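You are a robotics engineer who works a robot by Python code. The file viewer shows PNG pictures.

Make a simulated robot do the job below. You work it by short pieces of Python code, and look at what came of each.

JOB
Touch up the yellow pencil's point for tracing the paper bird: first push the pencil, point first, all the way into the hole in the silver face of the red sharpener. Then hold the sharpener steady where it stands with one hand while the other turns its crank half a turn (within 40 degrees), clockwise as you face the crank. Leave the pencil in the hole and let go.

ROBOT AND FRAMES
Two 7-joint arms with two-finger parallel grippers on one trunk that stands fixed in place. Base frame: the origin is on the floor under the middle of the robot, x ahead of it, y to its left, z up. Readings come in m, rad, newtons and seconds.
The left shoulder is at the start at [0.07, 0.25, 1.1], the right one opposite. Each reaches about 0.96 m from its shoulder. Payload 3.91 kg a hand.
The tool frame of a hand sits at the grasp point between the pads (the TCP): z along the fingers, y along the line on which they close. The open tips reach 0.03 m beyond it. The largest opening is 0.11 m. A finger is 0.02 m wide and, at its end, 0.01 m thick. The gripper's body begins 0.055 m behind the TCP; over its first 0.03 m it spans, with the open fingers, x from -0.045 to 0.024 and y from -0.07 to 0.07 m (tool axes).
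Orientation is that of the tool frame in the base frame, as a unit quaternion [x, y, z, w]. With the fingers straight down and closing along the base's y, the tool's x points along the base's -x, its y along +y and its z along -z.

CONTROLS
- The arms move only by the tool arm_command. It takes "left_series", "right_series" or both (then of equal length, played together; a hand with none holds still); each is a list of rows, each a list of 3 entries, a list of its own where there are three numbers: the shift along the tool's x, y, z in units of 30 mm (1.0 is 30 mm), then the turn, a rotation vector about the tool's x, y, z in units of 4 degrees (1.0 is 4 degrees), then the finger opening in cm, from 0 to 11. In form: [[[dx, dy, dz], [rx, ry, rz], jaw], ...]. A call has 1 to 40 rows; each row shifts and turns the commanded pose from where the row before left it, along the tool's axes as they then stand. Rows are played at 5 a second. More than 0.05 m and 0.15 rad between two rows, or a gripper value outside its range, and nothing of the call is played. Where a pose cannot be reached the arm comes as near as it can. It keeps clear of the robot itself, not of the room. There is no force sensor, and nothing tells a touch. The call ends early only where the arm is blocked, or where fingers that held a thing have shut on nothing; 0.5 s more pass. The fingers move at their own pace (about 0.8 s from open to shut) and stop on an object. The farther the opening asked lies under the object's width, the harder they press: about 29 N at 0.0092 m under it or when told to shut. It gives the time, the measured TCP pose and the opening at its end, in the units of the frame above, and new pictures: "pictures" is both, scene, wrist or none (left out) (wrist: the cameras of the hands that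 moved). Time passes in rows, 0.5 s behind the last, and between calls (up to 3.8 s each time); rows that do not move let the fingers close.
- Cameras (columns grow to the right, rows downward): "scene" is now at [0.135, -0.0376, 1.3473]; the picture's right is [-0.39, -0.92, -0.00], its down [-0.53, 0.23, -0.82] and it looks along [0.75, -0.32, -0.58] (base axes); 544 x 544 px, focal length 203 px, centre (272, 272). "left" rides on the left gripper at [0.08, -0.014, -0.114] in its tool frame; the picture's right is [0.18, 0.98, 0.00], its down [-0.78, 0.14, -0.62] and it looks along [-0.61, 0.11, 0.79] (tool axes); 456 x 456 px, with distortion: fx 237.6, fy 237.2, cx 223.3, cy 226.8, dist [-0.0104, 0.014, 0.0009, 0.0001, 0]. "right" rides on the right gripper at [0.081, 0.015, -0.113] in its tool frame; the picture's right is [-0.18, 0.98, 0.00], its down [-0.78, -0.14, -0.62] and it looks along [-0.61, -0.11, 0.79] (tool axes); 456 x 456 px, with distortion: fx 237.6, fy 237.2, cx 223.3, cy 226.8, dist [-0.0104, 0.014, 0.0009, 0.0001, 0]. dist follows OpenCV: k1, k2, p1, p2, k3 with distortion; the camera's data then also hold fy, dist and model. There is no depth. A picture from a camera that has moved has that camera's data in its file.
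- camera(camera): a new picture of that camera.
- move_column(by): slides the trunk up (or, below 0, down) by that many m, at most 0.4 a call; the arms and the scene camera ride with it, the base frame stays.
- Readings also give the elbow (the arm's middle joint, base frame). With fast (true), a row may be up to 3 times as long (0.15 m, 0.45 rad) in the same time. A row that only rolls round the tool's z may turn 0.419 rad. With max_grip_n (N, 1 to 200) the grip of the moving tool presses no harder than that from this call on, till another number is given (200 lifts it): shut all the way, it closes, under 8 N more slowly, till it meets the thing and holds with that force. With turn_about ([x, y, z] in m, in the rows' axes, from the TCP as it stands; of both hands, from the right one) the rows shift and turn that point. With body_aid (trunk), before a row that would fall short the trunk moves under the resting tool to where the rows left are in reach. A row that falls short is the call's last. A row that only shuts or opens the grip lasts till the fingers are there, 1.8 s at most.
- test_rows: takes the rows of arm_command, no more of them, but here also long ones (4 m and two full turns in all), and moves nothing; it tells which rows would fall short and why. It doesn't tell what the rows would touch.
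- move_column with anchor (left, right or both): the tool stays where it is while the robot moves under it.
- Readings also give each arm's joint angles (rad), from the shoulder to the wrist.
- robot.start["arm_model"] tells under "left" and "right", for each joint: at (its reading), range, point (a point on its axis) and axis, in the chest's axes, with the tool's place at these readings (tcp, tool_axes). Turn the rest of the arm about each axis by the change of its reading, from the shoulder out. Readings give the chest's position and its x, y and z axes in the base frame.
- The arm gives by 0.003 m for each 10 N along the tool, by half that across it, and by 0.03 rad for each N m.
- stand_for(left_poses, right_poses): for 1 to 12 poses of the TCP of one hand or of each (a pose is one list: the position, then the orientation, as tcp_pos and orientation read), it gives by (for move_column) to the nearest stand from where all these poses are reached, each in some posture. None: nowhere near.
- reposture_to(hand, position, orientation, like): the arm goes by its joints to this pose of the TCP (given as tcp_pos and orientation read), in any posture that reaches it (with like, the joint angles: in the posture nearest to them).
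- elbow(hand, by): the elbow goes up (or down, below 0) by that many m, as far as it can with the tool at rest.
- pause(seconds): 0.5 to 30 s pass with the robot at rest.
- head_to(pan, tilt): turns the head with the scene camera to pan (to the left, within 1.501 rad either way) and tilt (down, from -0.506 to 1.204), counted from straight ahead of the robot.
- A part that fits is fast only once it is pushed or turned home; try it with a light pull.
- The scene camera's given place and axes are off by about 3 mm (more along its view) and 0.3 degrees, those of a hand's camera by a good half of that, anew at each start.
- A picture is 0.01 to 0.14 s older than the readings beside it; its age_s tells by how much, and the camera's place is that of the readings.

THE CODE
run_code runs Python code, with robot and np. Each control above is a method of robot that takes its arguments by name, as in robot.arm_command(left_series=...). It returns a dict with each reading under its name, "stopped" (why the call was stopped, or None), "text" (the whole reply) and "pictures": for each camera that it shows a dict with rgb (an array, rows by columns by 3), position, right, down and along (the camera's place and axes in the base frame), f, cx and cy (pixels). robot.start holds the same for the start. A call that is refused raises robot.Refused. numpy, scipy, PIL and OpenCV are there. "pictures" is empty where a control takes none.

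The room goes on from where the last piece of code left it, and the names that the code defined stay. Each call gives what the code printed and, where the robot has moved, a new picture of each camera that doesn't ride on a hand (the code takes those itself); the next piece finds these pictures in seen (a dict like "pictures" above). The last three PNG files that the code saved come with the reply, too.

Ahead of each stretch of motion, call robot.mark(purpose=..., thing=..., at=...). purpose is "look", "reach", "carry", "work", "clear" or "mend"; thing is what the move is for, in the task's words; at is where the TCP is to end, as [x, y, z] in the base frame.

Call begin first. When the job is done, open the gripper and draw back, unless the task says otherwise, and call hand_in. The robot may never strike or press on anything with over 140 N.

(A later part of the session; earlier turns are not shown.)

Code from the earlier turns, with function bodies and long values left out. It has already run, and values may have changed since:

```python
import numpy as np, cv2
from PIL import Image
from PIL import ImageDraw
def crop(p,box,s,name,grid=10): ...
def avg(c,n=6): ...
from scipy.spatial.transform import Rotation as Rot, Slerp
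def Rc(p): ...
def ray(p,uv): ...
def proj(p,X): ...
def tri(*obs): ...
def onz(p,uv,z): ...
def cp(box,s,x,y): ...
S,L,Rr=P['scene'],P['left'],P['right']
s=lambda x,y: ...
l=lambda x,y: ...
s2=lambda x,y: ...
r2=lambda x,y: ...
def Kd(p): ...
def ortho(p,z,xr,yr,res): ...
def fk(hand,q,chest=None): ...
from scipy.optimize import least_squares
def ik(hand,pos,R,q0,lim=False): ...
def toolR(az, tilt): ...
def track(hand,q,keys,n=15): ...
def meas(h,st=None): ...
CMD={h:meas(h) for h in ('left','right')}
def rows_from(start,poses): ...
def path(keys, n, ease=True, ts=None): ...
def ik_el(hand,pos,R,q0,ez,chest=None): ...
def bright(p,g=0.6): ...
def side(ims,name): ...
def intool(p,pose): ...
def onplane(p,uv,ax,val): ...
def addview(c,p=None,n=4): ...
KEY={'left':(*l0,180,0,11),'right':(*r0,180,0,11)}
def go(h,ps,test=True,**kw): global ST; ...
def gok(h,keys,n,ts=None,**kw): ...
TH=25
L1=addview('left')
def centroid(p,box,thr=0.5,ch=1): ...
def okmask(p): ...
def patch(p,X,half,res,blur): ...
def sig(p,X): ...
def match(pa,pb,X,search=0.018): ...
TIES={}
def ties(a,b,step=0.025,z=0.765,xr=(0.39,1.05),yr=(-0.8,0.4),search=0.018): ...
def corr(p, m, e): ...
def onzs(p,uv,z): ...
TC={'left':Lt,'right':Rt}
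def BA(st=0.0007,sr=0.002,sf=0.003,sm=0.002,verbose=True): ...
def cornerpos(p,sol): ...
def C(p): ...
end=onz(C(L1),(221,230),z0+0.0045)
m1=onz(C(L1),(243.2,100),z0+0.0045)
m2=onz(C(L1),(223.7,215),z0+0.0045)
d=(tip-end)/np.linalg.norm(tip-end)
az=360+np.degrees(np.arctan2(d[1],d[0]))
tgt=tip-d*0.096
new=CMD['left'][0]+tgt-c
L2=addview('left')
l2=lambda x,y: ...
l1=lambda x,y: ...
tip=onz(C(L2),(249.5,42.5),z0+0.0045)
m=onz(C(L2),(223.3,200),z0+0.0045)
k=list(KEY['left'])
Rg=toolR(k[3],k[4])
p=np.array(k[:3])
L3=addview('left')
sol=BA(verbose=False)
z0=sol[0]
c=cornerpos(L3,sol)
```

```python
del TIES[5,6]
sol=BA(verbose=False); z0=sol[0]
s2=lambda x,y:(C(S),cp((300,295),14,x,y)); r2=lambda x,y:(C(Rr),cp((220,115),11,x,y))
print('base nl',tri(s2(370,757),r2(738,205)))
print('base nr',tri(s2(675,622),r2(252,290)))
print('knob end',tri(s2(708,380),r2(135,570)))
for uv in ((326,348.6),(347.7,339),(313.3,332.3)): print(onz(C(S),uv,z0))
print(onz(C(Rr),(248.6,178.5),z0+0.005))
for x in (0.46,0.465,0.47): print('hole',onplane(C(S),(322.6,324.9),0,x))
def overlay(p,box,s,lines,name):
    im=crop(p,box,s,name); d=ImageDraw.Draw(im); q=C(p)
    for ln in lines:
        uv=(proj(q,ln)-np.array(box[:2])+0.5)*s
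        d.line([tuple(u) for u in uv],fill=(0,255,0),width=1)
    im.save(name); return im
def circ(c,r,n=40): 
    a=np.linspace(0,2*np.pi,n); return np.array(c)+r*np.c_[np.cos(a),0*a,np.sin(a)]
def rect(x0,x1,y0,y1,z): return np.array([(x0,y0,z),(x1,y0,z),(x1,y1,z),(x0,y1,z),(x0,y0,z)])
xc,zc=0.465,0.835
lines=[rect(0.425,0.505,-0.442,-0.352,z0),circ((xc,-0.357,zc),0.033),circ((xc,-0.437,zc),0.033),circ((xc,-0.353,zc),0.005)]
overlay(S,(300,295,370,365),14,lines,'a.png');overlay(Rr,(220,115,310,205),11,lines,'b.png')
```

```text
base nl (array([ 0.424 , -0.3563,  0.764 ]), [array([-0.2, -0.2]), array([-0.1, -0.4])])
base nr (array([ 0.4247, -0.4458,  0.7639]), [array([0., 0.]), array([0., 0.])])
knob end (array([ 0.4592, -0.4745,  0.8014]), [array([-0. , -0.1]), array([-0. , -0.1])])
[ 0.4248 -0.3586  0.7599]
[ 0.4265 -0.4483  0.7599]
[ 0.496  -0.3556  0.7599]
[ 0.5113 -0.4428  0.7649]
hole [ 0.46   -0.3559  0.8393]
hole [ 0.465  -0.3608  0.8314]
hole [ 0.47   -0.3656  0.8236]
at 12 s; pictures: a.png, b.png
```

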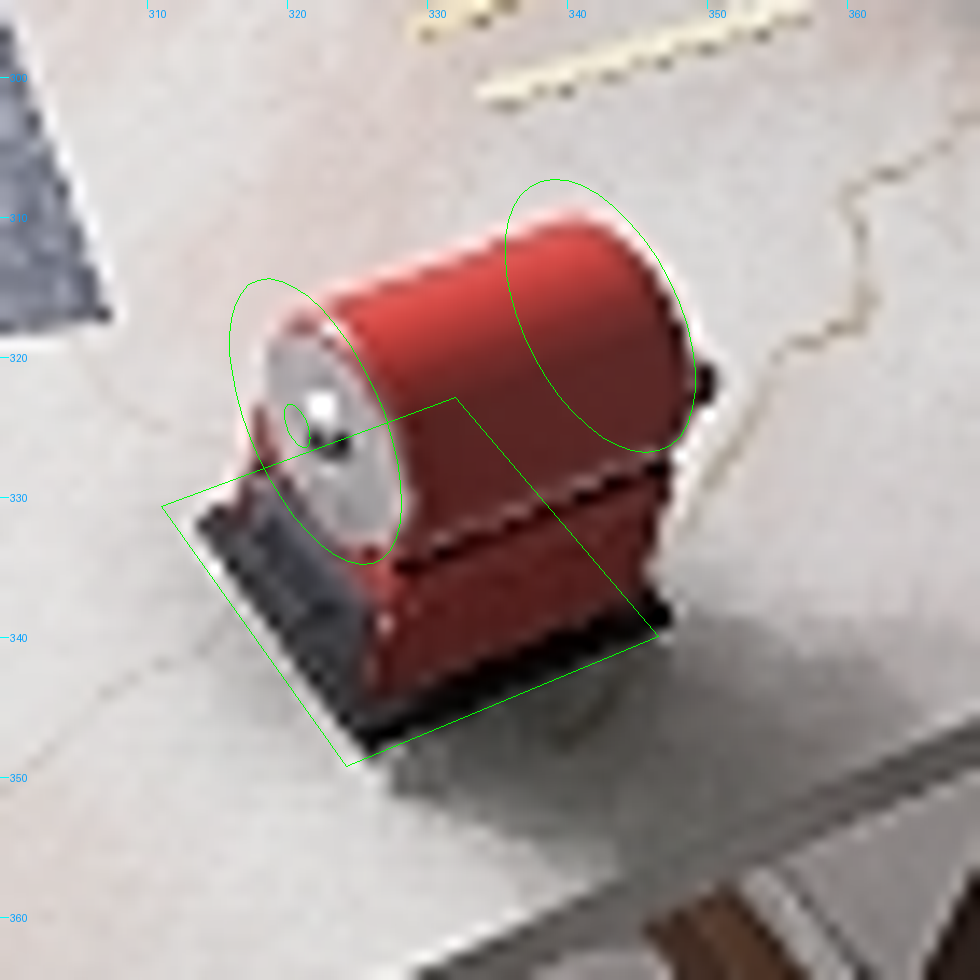

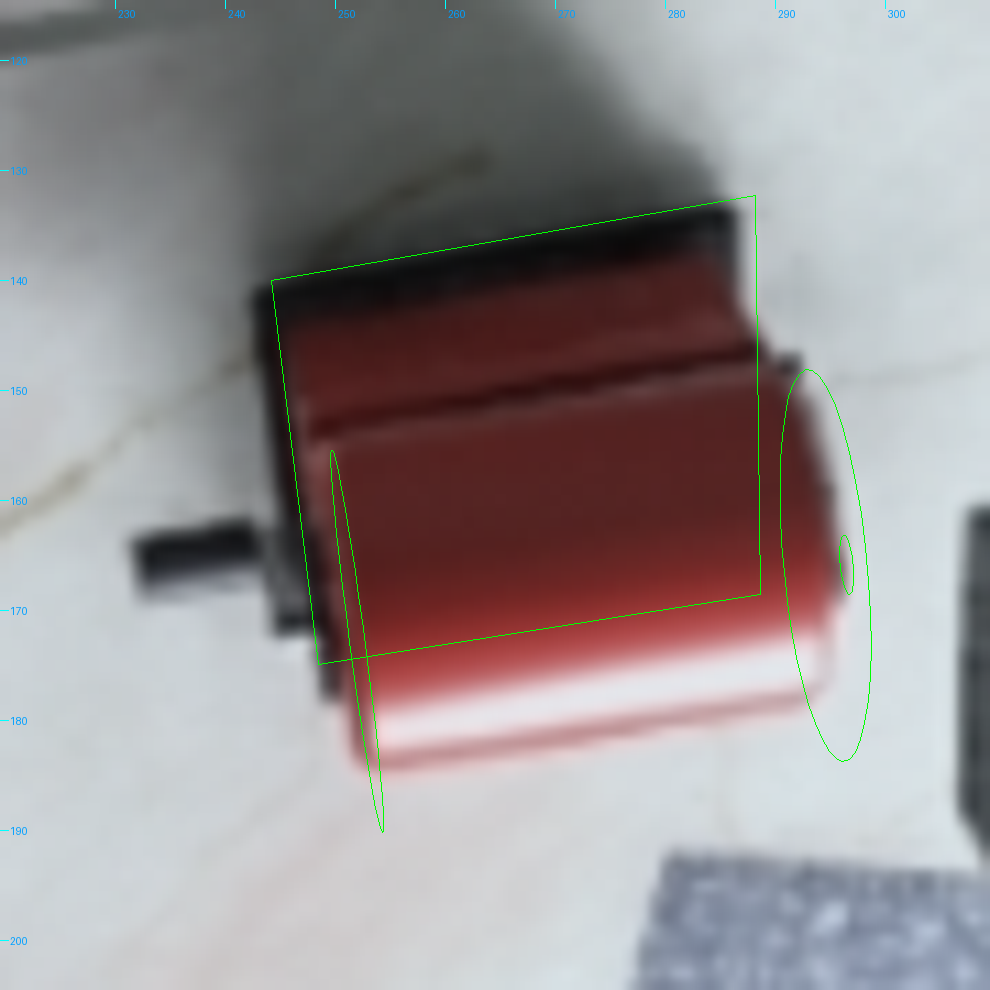

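```python
def CT(c): return corr(TC[c],sol[2][c],np.zeros(6))
Rg=toolR(KEY['left'][3],TH); up=Rg.T@np.array([0,0,1.]); cor=np.array([-0.0095,0,0.0297])
o,v=ray(CT('left'),(249,41.5)); TIP=o+v*((cor@up+0.0036-o@up)/(v@up)); print('tip in tool',TIP)
AZ=270.6; tgt=np.array([0.4595,-0.343,0.840]); p1=tgt-toolR(AZ,TH)@TIP; print(p1)
k=KEY['left']
robot.mark(purpose='carry',thing='yellow pencil',at=p1.tolist())
gok('left',[(k[0]-0.001,k[1]-0.001,k[2]+0.025,k[3]-1,TH,0),(0.555,-0.15,0.885,(k[3]+AZ)/2,TH,0),(*p1,AZ,TH,0)],28,ts=[0,0.08,0.54,1])
L4=addview('left');S2=addview('scene')
crop(L4,(0,0,456,300),3,'a.png',20);crop(S2,(270,285,370,365),10,'b.png')
```

```text
tip in tool [ 0.0781 -0.001   0.0666]
[ 0.4575 -0.2441  0.8673]
max step 0.01517333049186341 0.1493580349759158
t: 17.5
left_tcp_pos: [0.4586, -0.2427, 0.8691]
left_orientation: [0.693, -0.687, 0.157, 0.153]
left_width: 0.007
left_joint angles: [1.677, -0.08, -1.822, 1.604, -1.534, 0.869, 0.127]
left_elbow: [0.4651, 0.1972, 1.1367]
right_tcp_pos: [0.3362, -0.4714, 1.1447]
right_orientation: [-0.001, 1.0, 0.002, -0.001]
right_width: 0.1101
right_joint angles: [0.513, 1.744, 0.115, 2.108, -1.079, 2.012, -2.529]
right_elbow: [0.052, -0.6453, 1.1696]
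left joints allow a turn about the tool's z of: [2.967, -3.316]
trunk travel left (down, up): [-0.535, 0.405]
chest position: [0.0025, -0.0023, 1.0993]
chest axes: [[1.0, 0.0, -0.003], [0.0, 1.0, 0.0024], [0.003, -0.0024, 1.0]]
head pan, tilt: [-0.405, 0.614]
cmd [ 0.4575 -0.2441  0.8673] err mm [1.1027 1.4447 1.7678] deg [-0.3201 -0.2129 -0.0553]
at 18 s; pictures: scene, a.png, b.png
```

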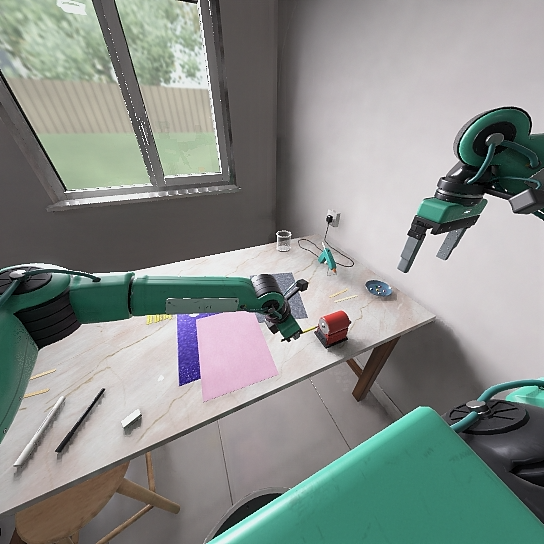

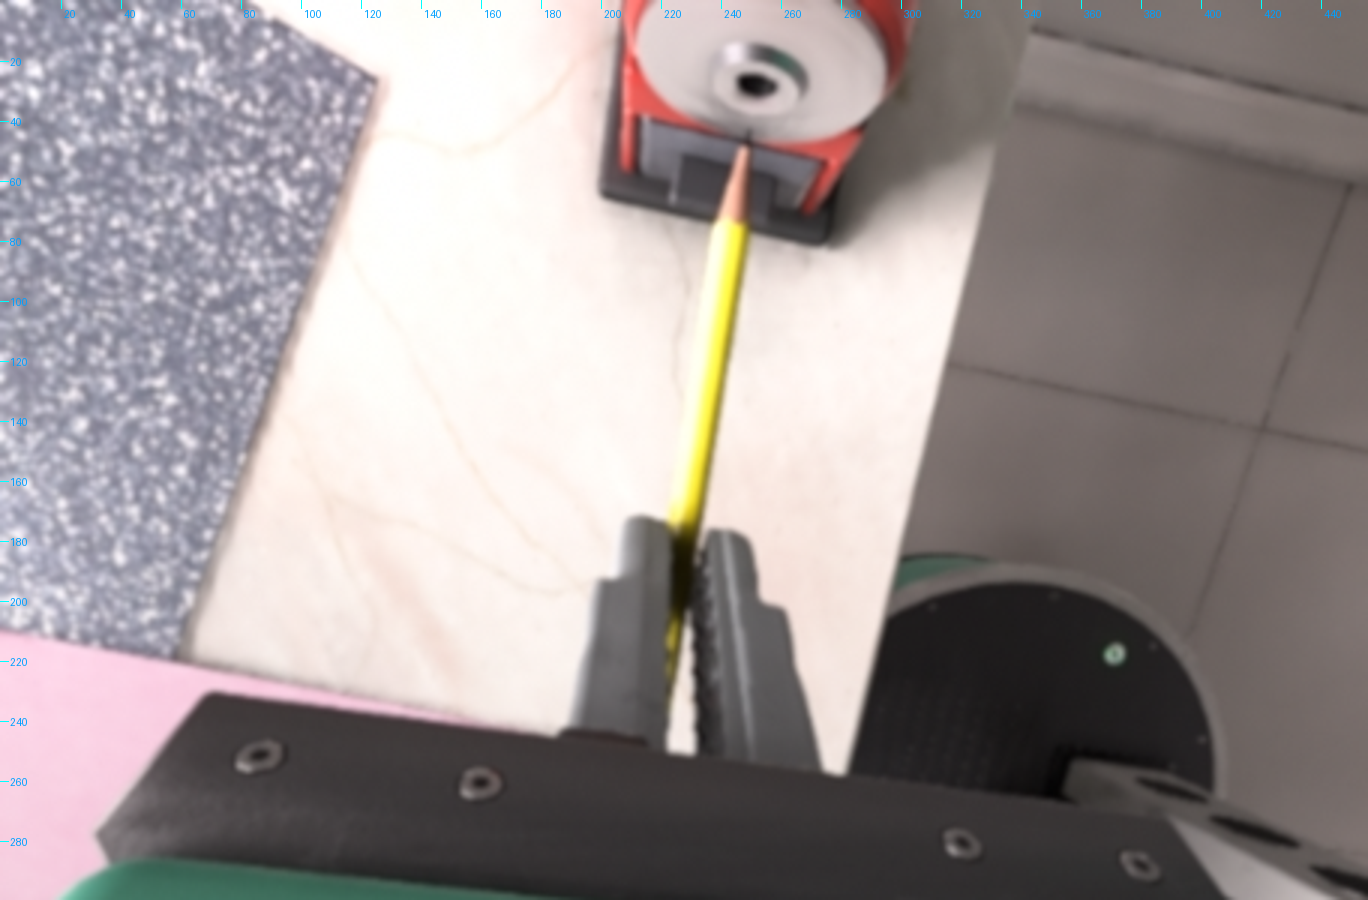

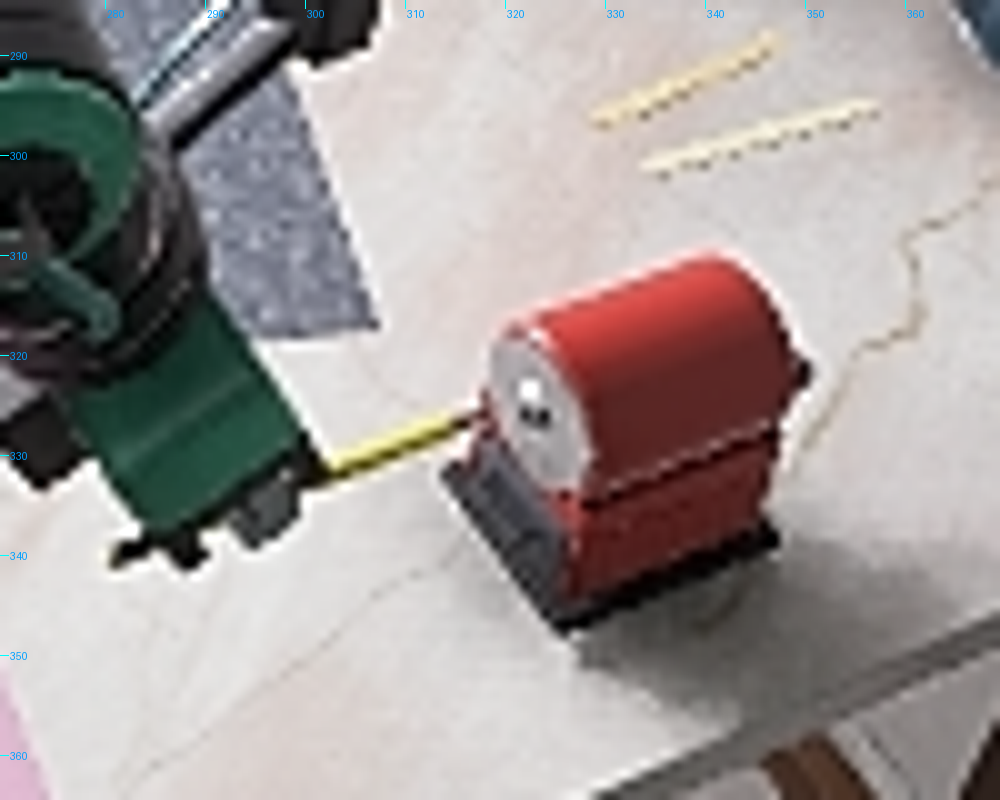

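```python
R1=addview('right')
crop(R1,(220,105,400,215),7,'a.png');crop(L4,(190,0,310,100),10,'b.png')
def virt(h,k):
    t=CT(h);R=toolR(k[3],k[4]);q=dict(t);q['position']=np.array(k[:3])+R@t['position']
    for a in('right','down','along'):q[a]=R@t[a]
    return q
xc,zc=0.460,0.836
lines=[rect(0.425,0.495,-0.447,-0.357,z0),circ((xc,-0.363,zc),0.028),circ((xc,-0.44,zc),0.028),circ((xc,-0.356,zc),0.005),np.array([(xc,-0.452,0.801),(xc,-0.475,0.801)]),np.array([(xc,-0.342,0.84),(xc,-0.26,0.84)])]
ims=[]
for k in ((0.41,-0.47,0.94,135,15),(0.40,-0.465,0.94,125,25),(0.460,-0.412,0.843,90,38)):
    q=virt('right',k);im=Image.fromarray(Rr['rgb']);d=ImageDraw.Draw(im);print(q['position'])
    for ln in lines:d.line([tuple(u) for u in proj(q,ln)],fill=(0,255,0))
    ims.append(im)
side(ims,'c.png')
ps=path([KEY['right'],(0.40,-0.465,0.94,125,25,11),(0.460,-0.412,0.843,90,38,9),(0.460,-0.48,0.825,90,38,9),(0.425,-0.48,0.86,90,38,9),(0.46,-0.48,0.895,90,38,9)],36)
print(robot.test_rows(right_series=rows_from(CMD['right'],ps))['text'])
```

```text
[ 0.3883 -0.4273  1.0686]
[ 0.3992 -0.4381  1.0746]
[ 0.4748 -0.4204  0.9792]
every row is in reach
at 18 s; pictures: scene, a.png, b.png, c.png
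```

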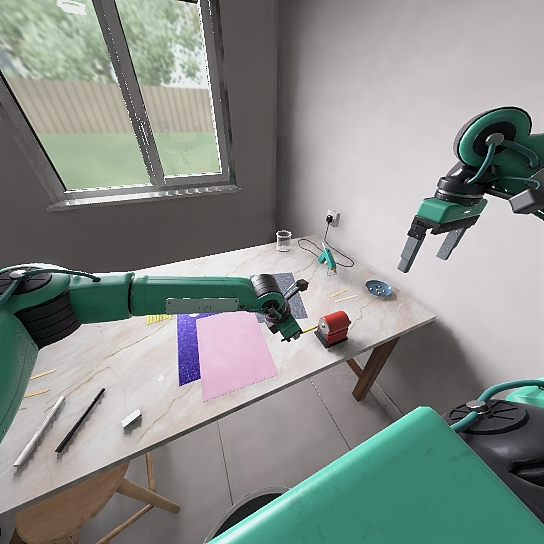

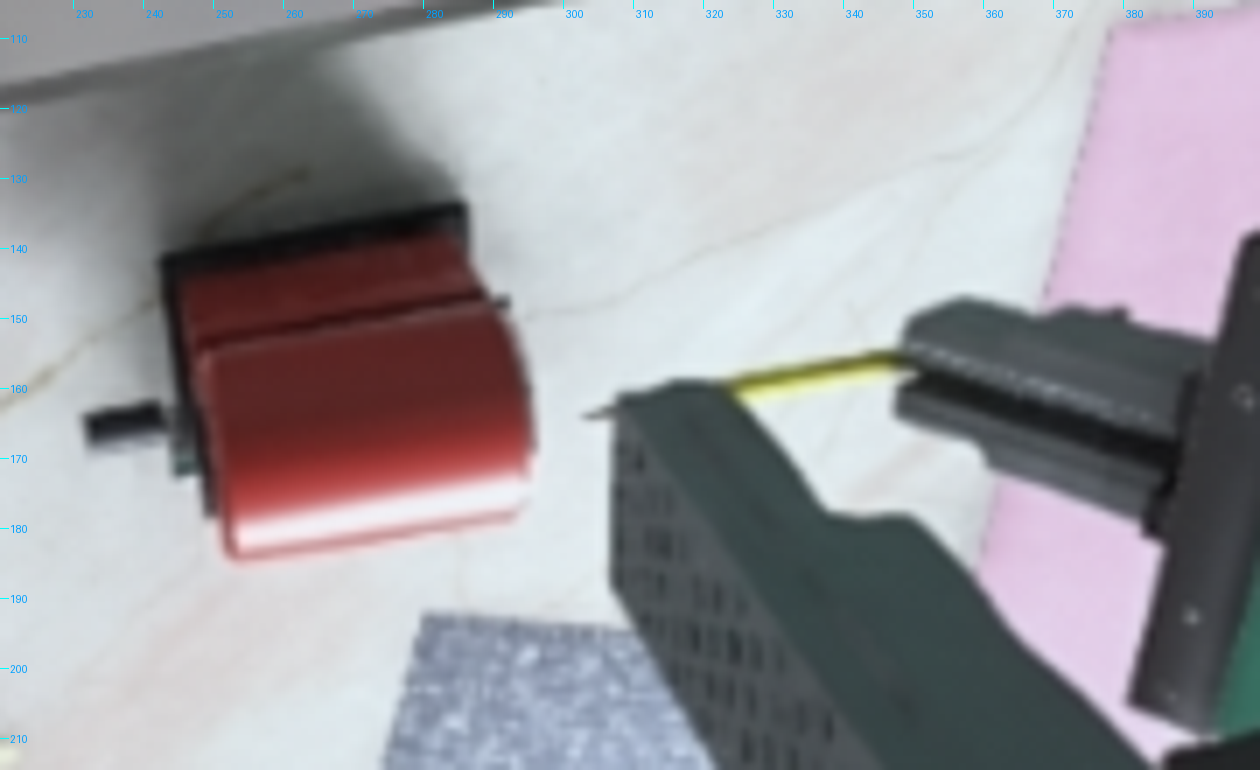

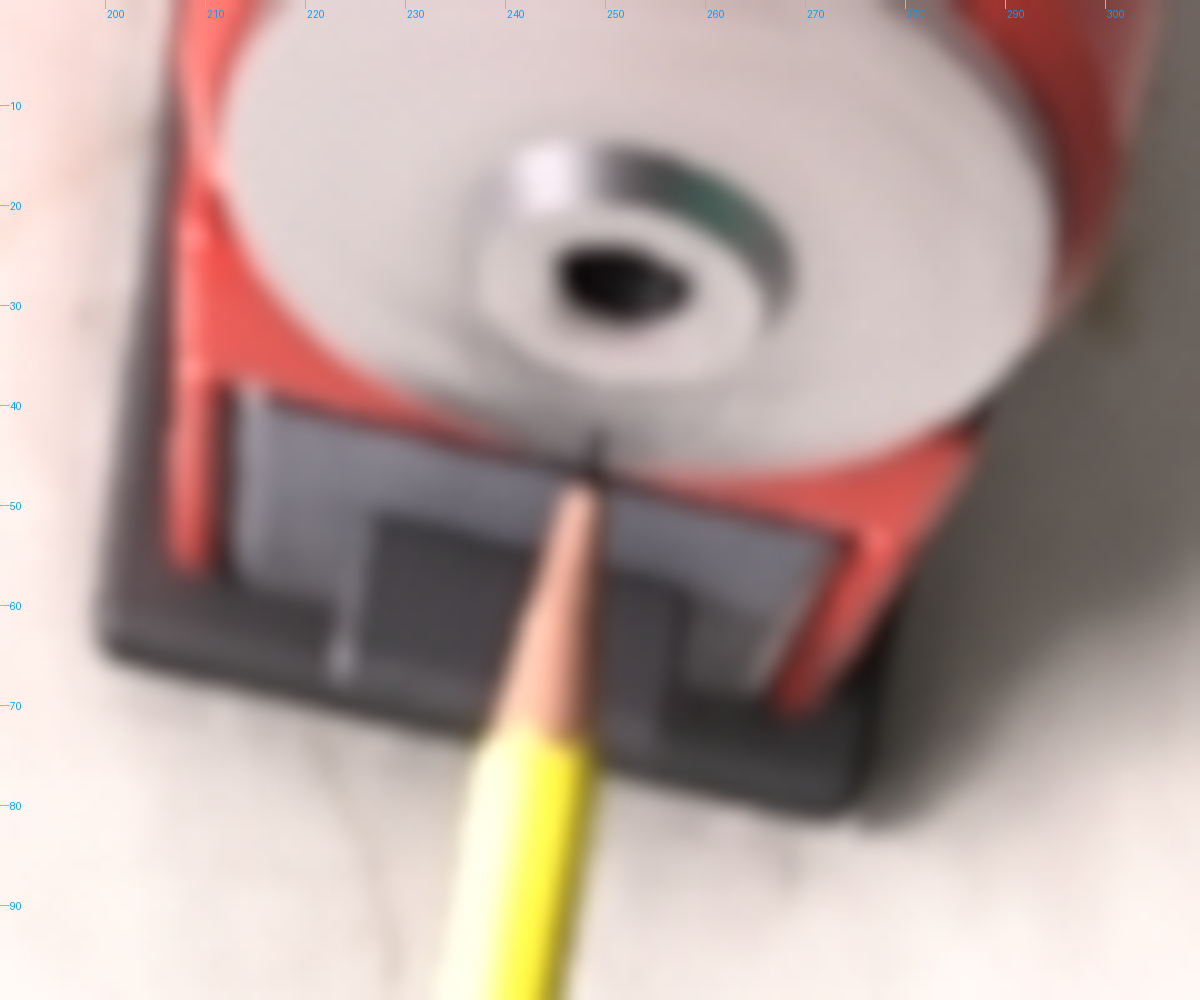

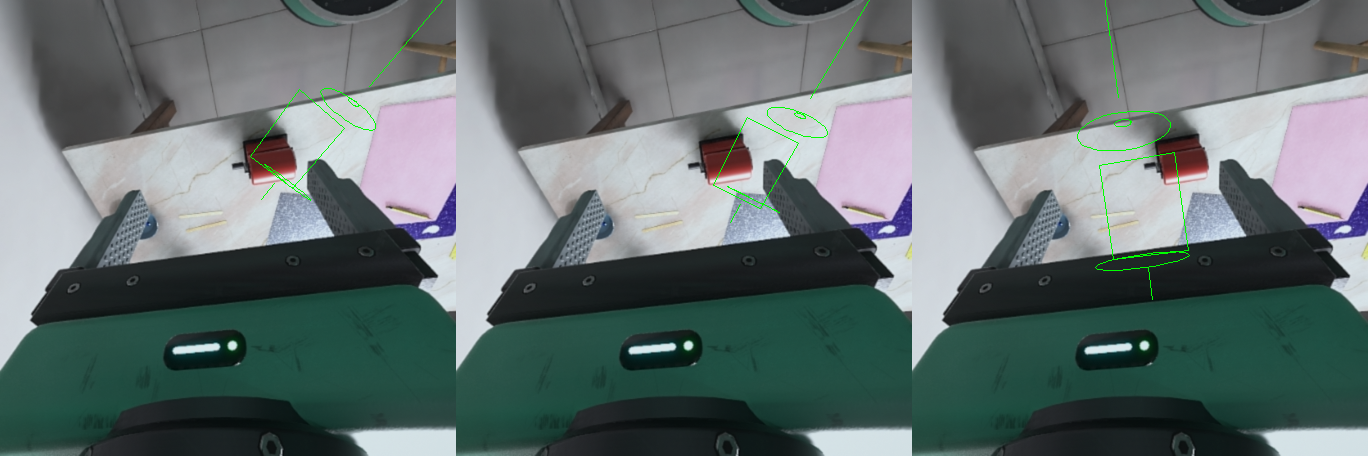

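```python
robot.mark(purpose='reach',thing='red sharpener',at=[0.460,-0.412,0.843])
gok('right',[(0.41,-0.47,0.94,132,18,10.5)],10)
R2=addview('right')
crop(R2,(150,0,456,260),4,'a.png',20)
```

```text
max step 0.03225676551918996 0.13240898423274722
t: 20.5
left_tcp_pos: [0.4586, -0.2425, 0.869]
left_orientation: [0.693, -0.687, 0.157, 0.153]
left_width: 0.007
left_joint angles: [1.679, -0.08, -1.822, 1.606, -1.534, 0.869, 0.131]
left_elbow: [0.4651, 0.1972, 1.1367]
right_tcp_pos: [0.4078, -0.4694, 0.9406]
right_orientation: [0.403, 0.902, 0.062, -0.143]
right_width: 0.1068
right_joint angles: [-0.138, 1.855, 0.003, 1.979, -1.068, 1.445, -1.951]
right_elbow: [0.1059, -0.6346, 1.2084]
right joints allow a turn about the tool's z of: [5.585, -1.047]
trunk travel left (down, up): [-0.535, 0.405]
chest position: [0.0024, -0.0027, 1.0998]
chest axes: [[1.0, 0.0, -0.0032], [0.0, 1.0, 0.0024], [0.0032, -0.0024, 1.0]]
head pan, tilt: [-0.405, 0.614]
cmd [ 0.41 -0.47  0.94] err mm [-2.2  0.6  0.6] deg [-0.1828  0.0984 -0.1178]
at 21 s; pictures: scene, a.png
```

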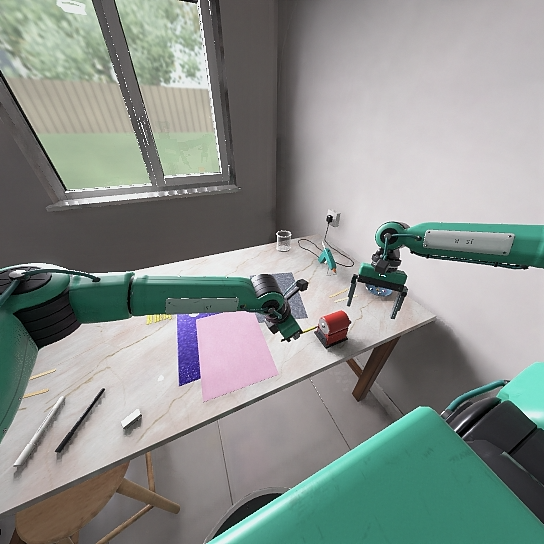

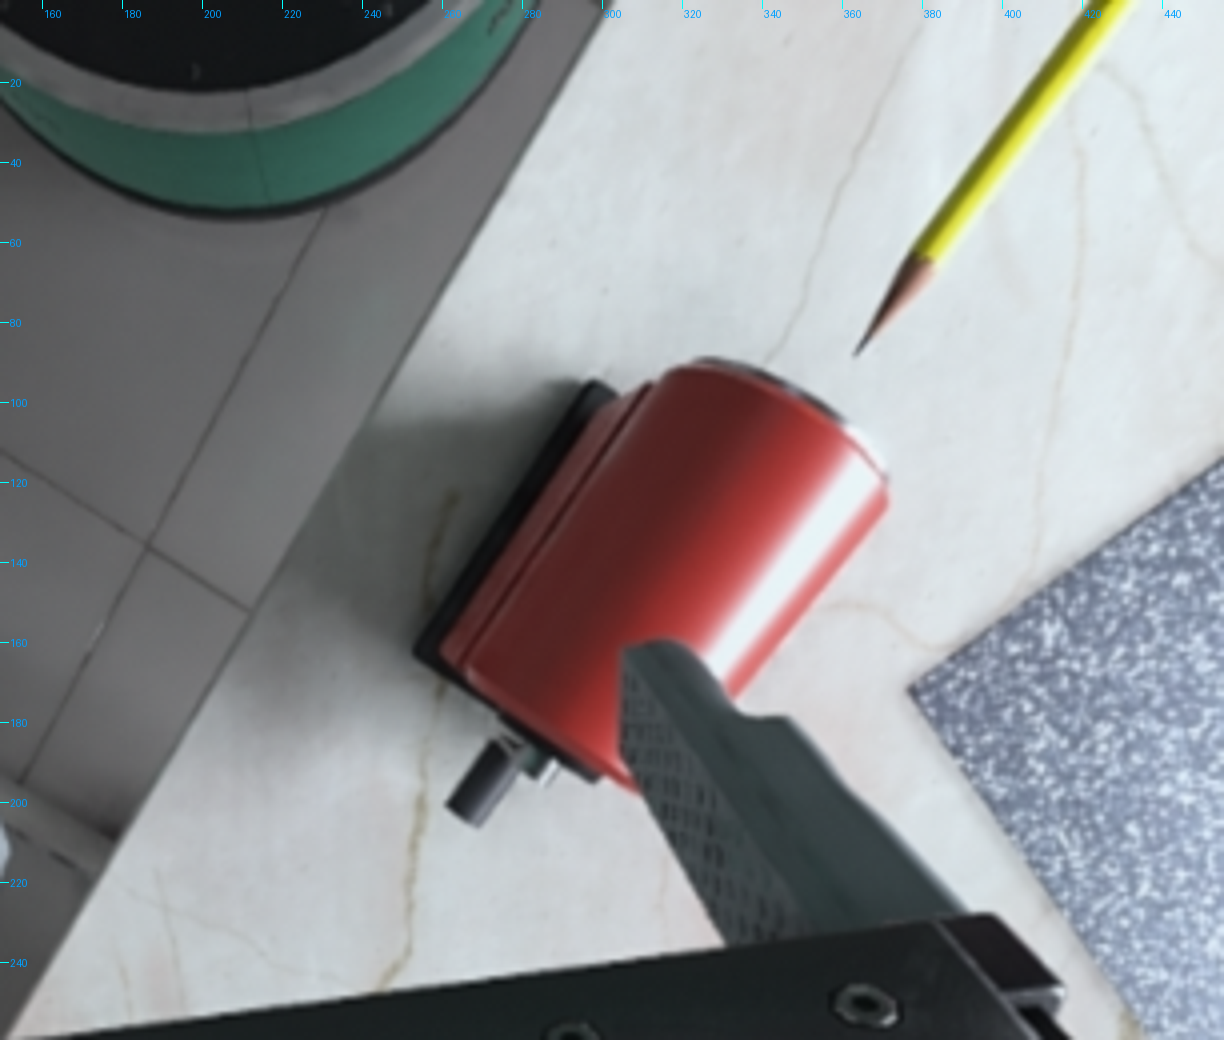

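```python
for a,b in ((Rr,R2),(L,R2),(L4,R2),(L,L4),(Rr,L4),(S,R2),(Rr,R1),(S,S2)): ties(a,b,step=0.02 if b is not S2 else 0.04,z=0.76,search=0.012,xr=(0.40,0.85),yr=(-0.75,-0.15))
sol=BA(); z0=sol[0]
crop(bright(R2,0.7),(245,150,315,215),14,'a.png');crop(bright(R2,0.7),(280,55,390,145),11,'b.png');crop(bright(Rr,0.7),(226,150,266,185),22,'c.png',5)
```

```text
2 10 12 [0.0011 0.0018]
1 10 4 [0.0048 0.0004]
7 10 20 [0.0004 0.0078]
1 7 25 [ 0.0044 -0.0079]
2 7 9 [ 0.0001 -0.0061]
0 10 6 [-0.0051 -0.0005]
2 9 157 [-0.0001  0.    ]
0 8 69 [ 0.0001 -0.    ]
(1, 3) rms mm 0.39340088873740986
(0, 1) rms mm 0.4299417268004
(0, 2) rms mm 0.41535414239690843
(1, 2) rms mm 0.46800049775812175
(0, 3) rms mm 0.8658089144787523
(3, 5) rms mm 0.09423602502675484
(2, 10) rms mm 0.17981971474770284
(1, 10) rms mm 0.47066861876660243
(7, 10) rms mm 0.22087656076374115
(1, 7) rms mm 0.3757292835367149
(2, 7) rms mm 0.31812122899864737
(0, 10) rms mm 0.36867638387870827
(2, 9) rms mm 0.1953323733377031
(0, 8) rms mm 0.2784974024735654
cost 185.23967714305203 z 0.759321575860611 0.0013297051456133114 finger [ 0.4973 -0.3427 -1.321   0.4828]
scene [ 4.7 -2.4 -2.7 -4.7 -1.4 -1.3 -0.4]
left [-2.9  1.4  3.9 -4.5  2.1 -3.1 -3. ]
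right [-0.2  2.9  1.3  1.  -2.8 -1.6  1.4]
0 scene [ 0.1 -0.3  0.1  0.3  0.4  0.1]
1 left [-0.  -0.4  0.3 -1.7 -0.4  0.2]
2 right [-0.4  0.9 -0.2 -0.9 -0.   1.4]
3 left [-0.3 -0.8 -0.5 -0.7  0.9 -0.5]
5 left [ 0.2  0.5 -1.9 -0.2 -1.  -1. ]
7 left [ 0.5 -0.   1.1  0.9  0.3  3.3]
8 scene [-0.2  0.1  0.1 -0.   0.3  0.2]
9 right [-0.2  0.8 -0.  -0.8  0.2  1.4]
10 right [ 0.3 -0.7  1.1  1.4 -0.8 -2.6]
at 21 s; pictures: a.png, b.png, c.png
```

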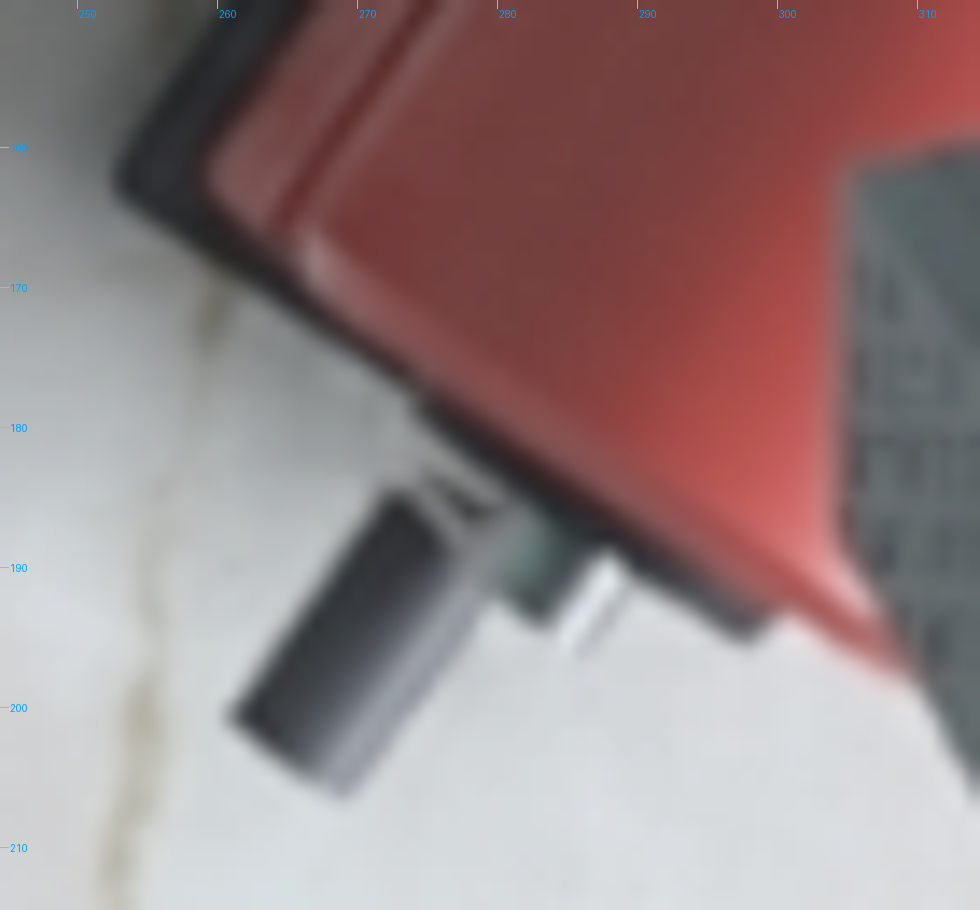

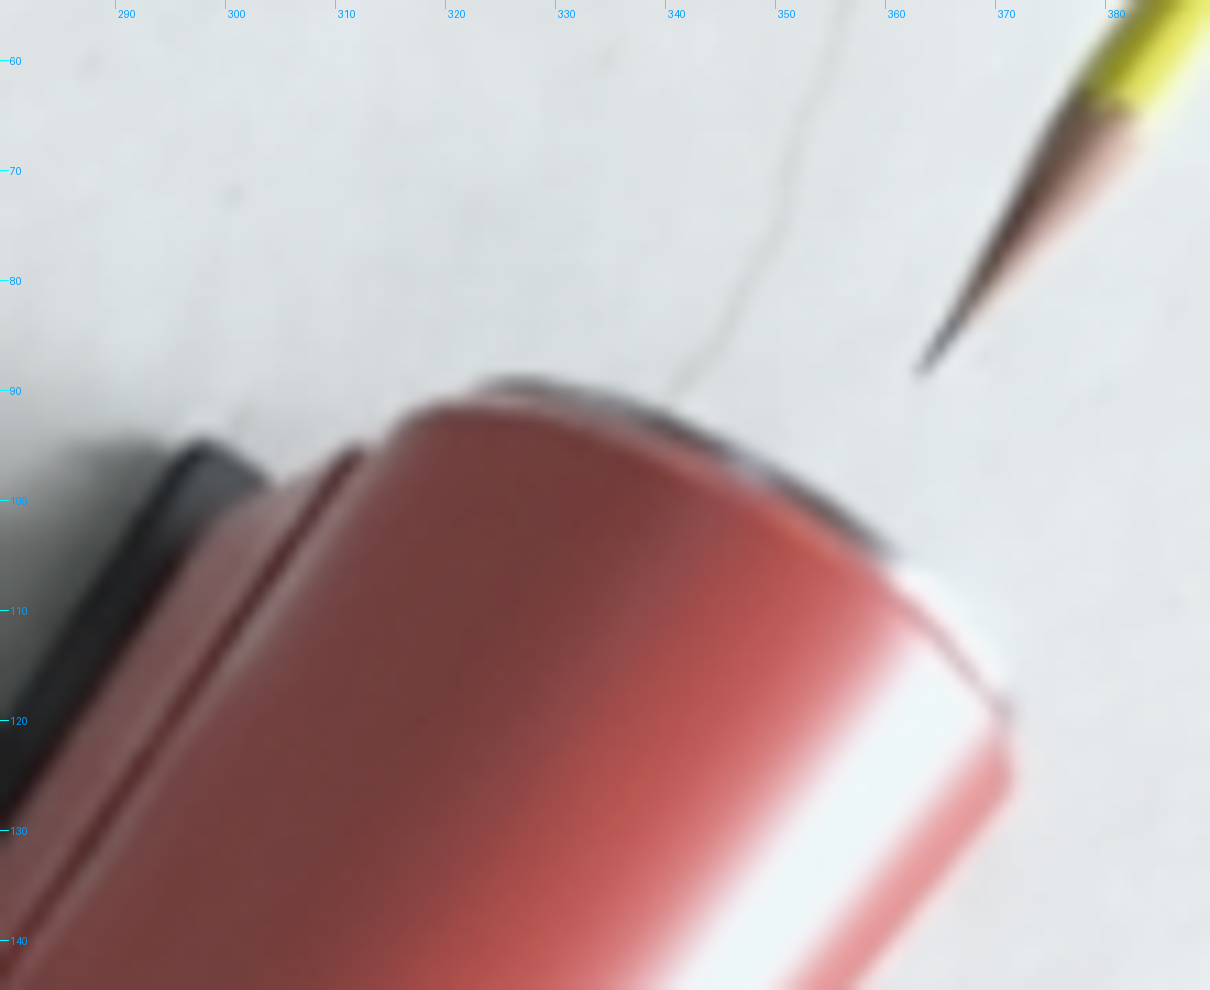

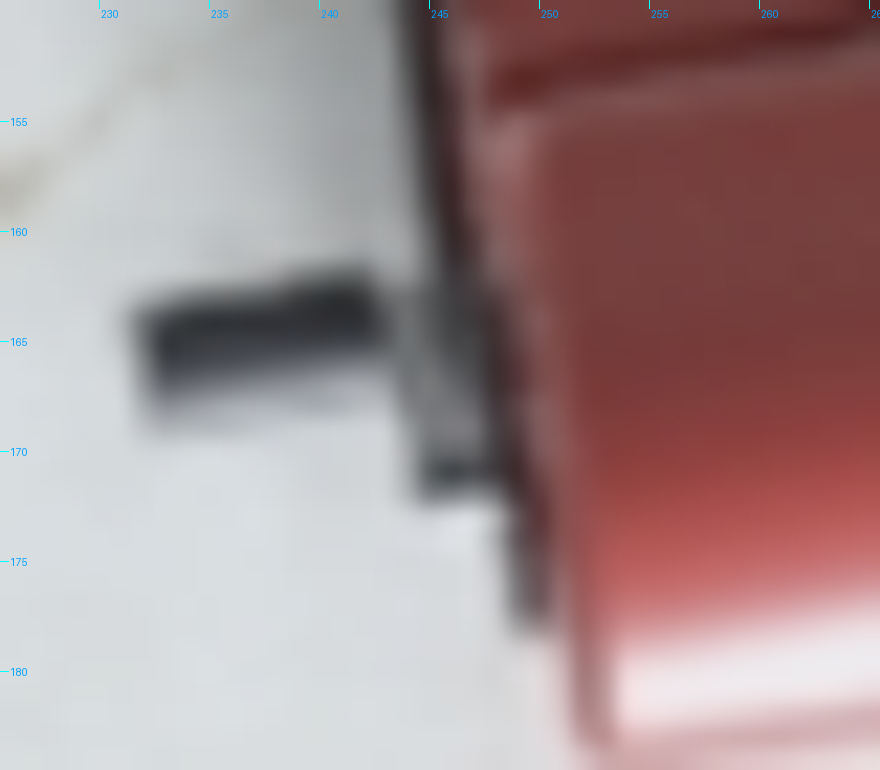

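```python
l4=lambda pts:[cp((190,0),10,*q) for q in pts]; rb=lambda pts:[cp((280,55),11,*q) for q in pts]; ra=lambda pts:[cp((245,150),14,*q) for q in pts]; rc=lambda pts:[cp((226,150),22,*q) for q in pts]
r0b=lambda pts:[cp((220,115),11,*q) for q in pts]; s0=lambda pts:[cp((300,295),14,*q) for q in pts]
EDG=[(L4,'disc',l4([(255,10),(222,90),(218,160),(240,240),(300,320),(400,392),(500,440),(680,474),(780,472),(880,450),(970,405),(1035,330),(1055,240),(1035,150),(980,70),(910,5)])),
(L4,'boss',l4([(480,280),(510,335),(570,370),(650,385),(720,372),(765,320),(740,265),(680,225),(600,205),(530,215)])),
(L4,'hole',l4([(555,265),(570,305),(630,328),(680,312),(693,288),(660,258),(610,243),(570,248)])),
(R2,'disc',rb([(480,381),(520,374),(600,385),(680,408),(760,450),(830,495),(890,545),(1012,705)])),
(Rr,'disc',r0b([(812,410),(832,490),(845,580)]))]
SIL=[(R2,rb([(1005,815),(855,1000)])+[cp((150,0),4,735,695)]),(Rr,r0b([(400,770),(600,742),(790,712)])),(S,s0([(340,295),(450,252),(550,216)]))]
def model(x):
    xc,zc,yaw,y1,r1,y2,r2,r3,rb_=x; Rz=Rot.from_rotvec([0,0,yaw]).as_matrix(); o=np.array([xc,-0.36,zc])
    f=lambda y,r,n=400:circ((0,y+0.36,0),r,n)@Rz.T+o
    return dict(disc=f(y1,r1),boss=f(y2,r2),hole=f(y2,r3)),o,Rz[:,1]
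def pd(uv,poly):
    a=poly[:-1];b=poly[1:]-a;t=np.clip(((uv-a)*b).sum(1)/(b*b).sum(1),0,1);e=uv-a-t[:,None]*b;i=(e*e).sum(1).argmin()
    return (b[i,0]*e[i,1]-b[i,1]*e[i,0])/np.linalg.norm(b[i])
sa=onz(C(R2),rb([(360,450)])[0],0.805);sb=onz(C(R2),ra([(275,228)])[0],0.805);yaw0=np.arctan2(-(sa-sb)[0],(sa-sb)[1]);print('seam',sa,sb,np.degrees(yaw0))
def f(x):
    M,o,a=model(x);out=[]
    for p,n,pts in EDG:
        poly=proj(C(p),M[n]);out+=[pd(np.array(u),poly) for u in pts]
    for p,pts in SIL:
        for u in pts:
            c,v=ray(C(p),u);n=np.cross(v,a);n/=np.linalg.norm(n);out.append((abs((o-c)@n)-x[8])/np.linalg.norm(o-c)*p['f'])
    out+=list(proj(C(S),M['hole'][:-1].mean(0))[0]-np.array([322.4,325.3]));out.append((x[2]-yaw0)*100)
    return np.array(out)
r=least_squares(f,[0.46,0.836,0.01,-0.36,0.027,-0.357,0.009,0.004,0.029],x_scale=1e-3);SH=r.x;print(SH,np.degrees(SH[2]),np.round(r.fun,1))
HOLE=model(SH)[0]['hole'][:-1].mean(0);print('hole',HOLE)
print('tip',tri((C(L4),l4([(600,428)])[0]),(C(R2),rb([(917,378)])[0]),(C(R1),cp((220,105),7,578,418))))
print('shoulder',tri((C(L4),l4([(538,745)])[0]),(C(R2),rb([(1108,112)])[0])))
def toolpose(p):
    t=CT(p['cam']);v=C(p);R=Rc(v)@Rc(t).T;return v['position']-R@t['position'],R
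t,R=toolpose(L4);print('tip by hand',t+R@TIP,'dir',R@np.array([np.cos(np.radians(TH)),0,np.sin(np.radians(TH))]))
print('knob end',tri((C(R2),ra([(284,760)])[0]),(C(Rr),rc([(133,372)])[0])))
for z in (0.80,0.805,0.81):print('knob',[onz(C(R2),u,z) for u in ra([(222,718),(347,803),(390,480)])])
print('back disc/hub',[onz(C(R2),u,SH[1]) for u in ra([(405,405),(748,648),(580,660)])])
a_=onz(C(L4),l4([(130,668)])[0],z0);b_=onz(C(L4),l4([(800,820)])[0],z0);print('base front edge',a_,b_,np.degrees(np.arctan2((a_-b_)[1],(a_-b_)[0])))
a_=onz(C(L4),l4([(225,380)])[0],0.80);b_=onz(C(L4),l4([(855,525)])[0],0.80);print('drawer edge',a_,b_,np.degrees(np.arctan2((a_-b_)[1],(a_-b_)[0])))
```

```text
seam [ 0.4335 -0.3598  0.805 ] [ 0.4332 -0.4401  0.805 ] -0.2200459848352746
[ 0.4601  0.8315 -0.0061 -0.3591  0.0263 -0.356   0.0089  0.0044  0.0288] -0.34740051569407066 [-0.4  0.2  0.1 -0.4 -0.4 -0.1 -0.2  0.2  0.1  0.2  0.   0.1  0.2  0.
  0.1 -0.2 -0.1 -0.4 -0.4 -0.4 -0.6 -0.6  0.3  0.7  0.7  0.6 -0.1  0.9
  1.   0.7 -0.7 -0.4 -0.5 -0.6 -0.1  0.   0.2  0.6  0.4  0.2 -0.3 -0.9
 -0.5 -0.4  0.1  0.3  0.3 -0.7 -0.2  0.  -0.1  0.1  0.4  0.5 -0.3  0.9
 -0.2]
hole [ 0.4601 -0.356   0.8315]
tip (array([ 0.4604, -0.3442,  0.8404]), [array([0.2, 0.3]), array([-0.3,  0.2]), array([0.1, 0.2])])
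shoulder (array([ 0.4603, -0.3257,  0.8426]), [array([1.2, 1. ]), array([0.5, 1. ])])
tip by hand [ 0.4612 -0.3434  0.8428] dir [ 0.0118 -0.9999  0.0073]
knob end (array([ 0.4601, -0.4755,  0.7985]), [array([ 0., -0.]), array([-0.,  0.])])
knob [array([ 0.4533, -0.4751,  0.8   ]), array([ 0.4663, -0.4755,  0.8   ]), array([ 0.4533, -0.4515,  0.8   ])]
knob [array([ 0.4523, -0.4744,  0.805 ]), array([ 0.465 , -0.4747,  0.805 ]), array([ 0.4522, -0.4512,  0.805 ])]
knob [array([ 0.4512, -0.4736,  0.81  ]), array([ 0.4637, -0.4739,  0.81  ]), array([ 0.4511, -0.4508,  0.81  ])]
back disc/hub [array([ 0.4442, -0.4444,  0.8315]), array([ 0.4753, -0.4453,  0.8315]), array([ 0.4657, -0.4526,  0.8315])]
base front edge [ 0.492  -0.3562  0.7593] [ 0.4284 -0.3567  0.7593] 0.3682506212295499
drawer edge [ 0.4852 -0.3612  0.8   ] [ 0.4365 -0.362   0.8   ] 0.9451419009142357
at 21 s; pictures: none, as the robot has not moved
```

```python
robot.mark(purpose='reach',thing='red sharpener',at=[0.460,-0.414,0.838])
gok('right',[(0.455,-0.443,0.893,97,35,9.5),(0.4615,-0.414,0.837,90,38,8.5)],11,ts=[0,0.6,1])
R3=addview('right');S3=addview('scene')
crop(R3,(0,0,456,300),3,'a.png',20);crop(S3,(250,250,410,370),7,'b.png')
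```

```text
max step 0.01991683581649451 0.16402549973681346
Traceback (most recent call last):
  File "code23", line 3, in <module>
    gok('right',[(0.455,-0.443,0.893,97,35,9.5),(0.4615,-0.414,0.837,90,38,8.5)],11,ts=[0,0.6,1])
    ~~~^^^^^^^^^^^^^^^^^^^^^^^^^^^^^^^^^^^^^^^^^^^^^^^^^^^^^^^^^^^^^^^^^^^^^^^^^^^^^^^^^^^^^^^^^^
  File "code10", line 20, in gok
    r=go(h,path([KEY[h]]+list(keys),n,ts=ts),**kw)
  File "code10", line 15, in go
    r=robot.arm_command(**{h+'_series':rows},**kw); ST={**ST,**r}
Refused: row 4 steps farther than a row can; nothing moved
at 21 s; pictures: scene
```

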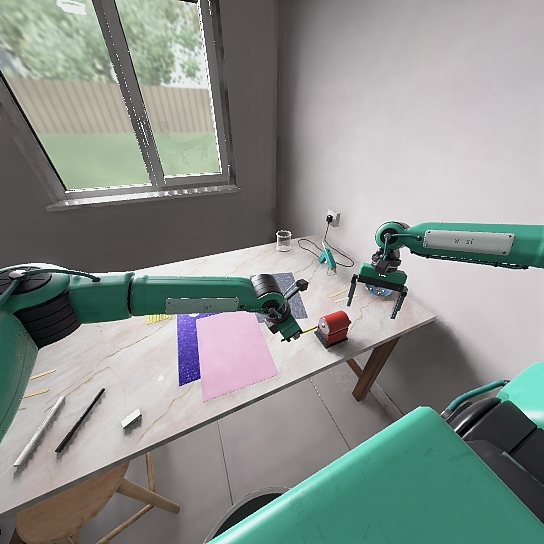

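```python
robot.mark(purpose='reach',thing='red sharpener',at=[0.460,-0.414,0.838])
gok('right',[(0.455,-0.443,0.893,97,35,9.5),(0.4615,-0.414,0.837,90,38,8.5)],13,ts=[0,0.6,1])
R3=addview('right');S3=addview('scene')
crop(R3,(0,0,456,300),3,'a.png',20);crop(S3,(250,250,410,370),7,'b.png')
```

```text
max step 0.01671373306345546 0.13884693025339212
t: 23.5
left_tcp_pos: [0.4585, -0.2425, 0.8691]
left_orientation: [0.693, -0.687, 0.157, 0.153]
left_width: 0.007
left_joint angles: [1.679, -0.08, -1.822, 1.607, -1.536, 0.869, 0.131]
left_elbow: [0.4651, 0.1972, 1.1367]
right_tcp_pos: [0.4593, -0.414, 0.8383]
right_orientation: [0.669, 0.669, 0.231, -0.228]
right_width: 0.086
right_joint angles: [-0.66, 1.827, 0.202, 1.878, -0.731, 0.929, -1.607]
right_elbow: [0.1515, -0.6348, 1.1697]
right joints allow a turn about the tool's z of: [5.585, -1.396]
trunk travel left (down, up): [-0.535, 0.405]
chest position: [0.0025, -0.0028, 1.0998]
chest axes: [[1.0, 0.0, -0.0033], [0.0, 1.0, 0.0024], [0.0033, -0.0024, 1.0]]
head pan, tilt: [-0.405, 0.614]
cmd [ 0.4615 -0.414   0.837 ] err mm [-2.2  0.   1.3] deg [-0.131  -0.2298 -0.0791]
at 24 s; pictures: scene, a.png, b.png
```

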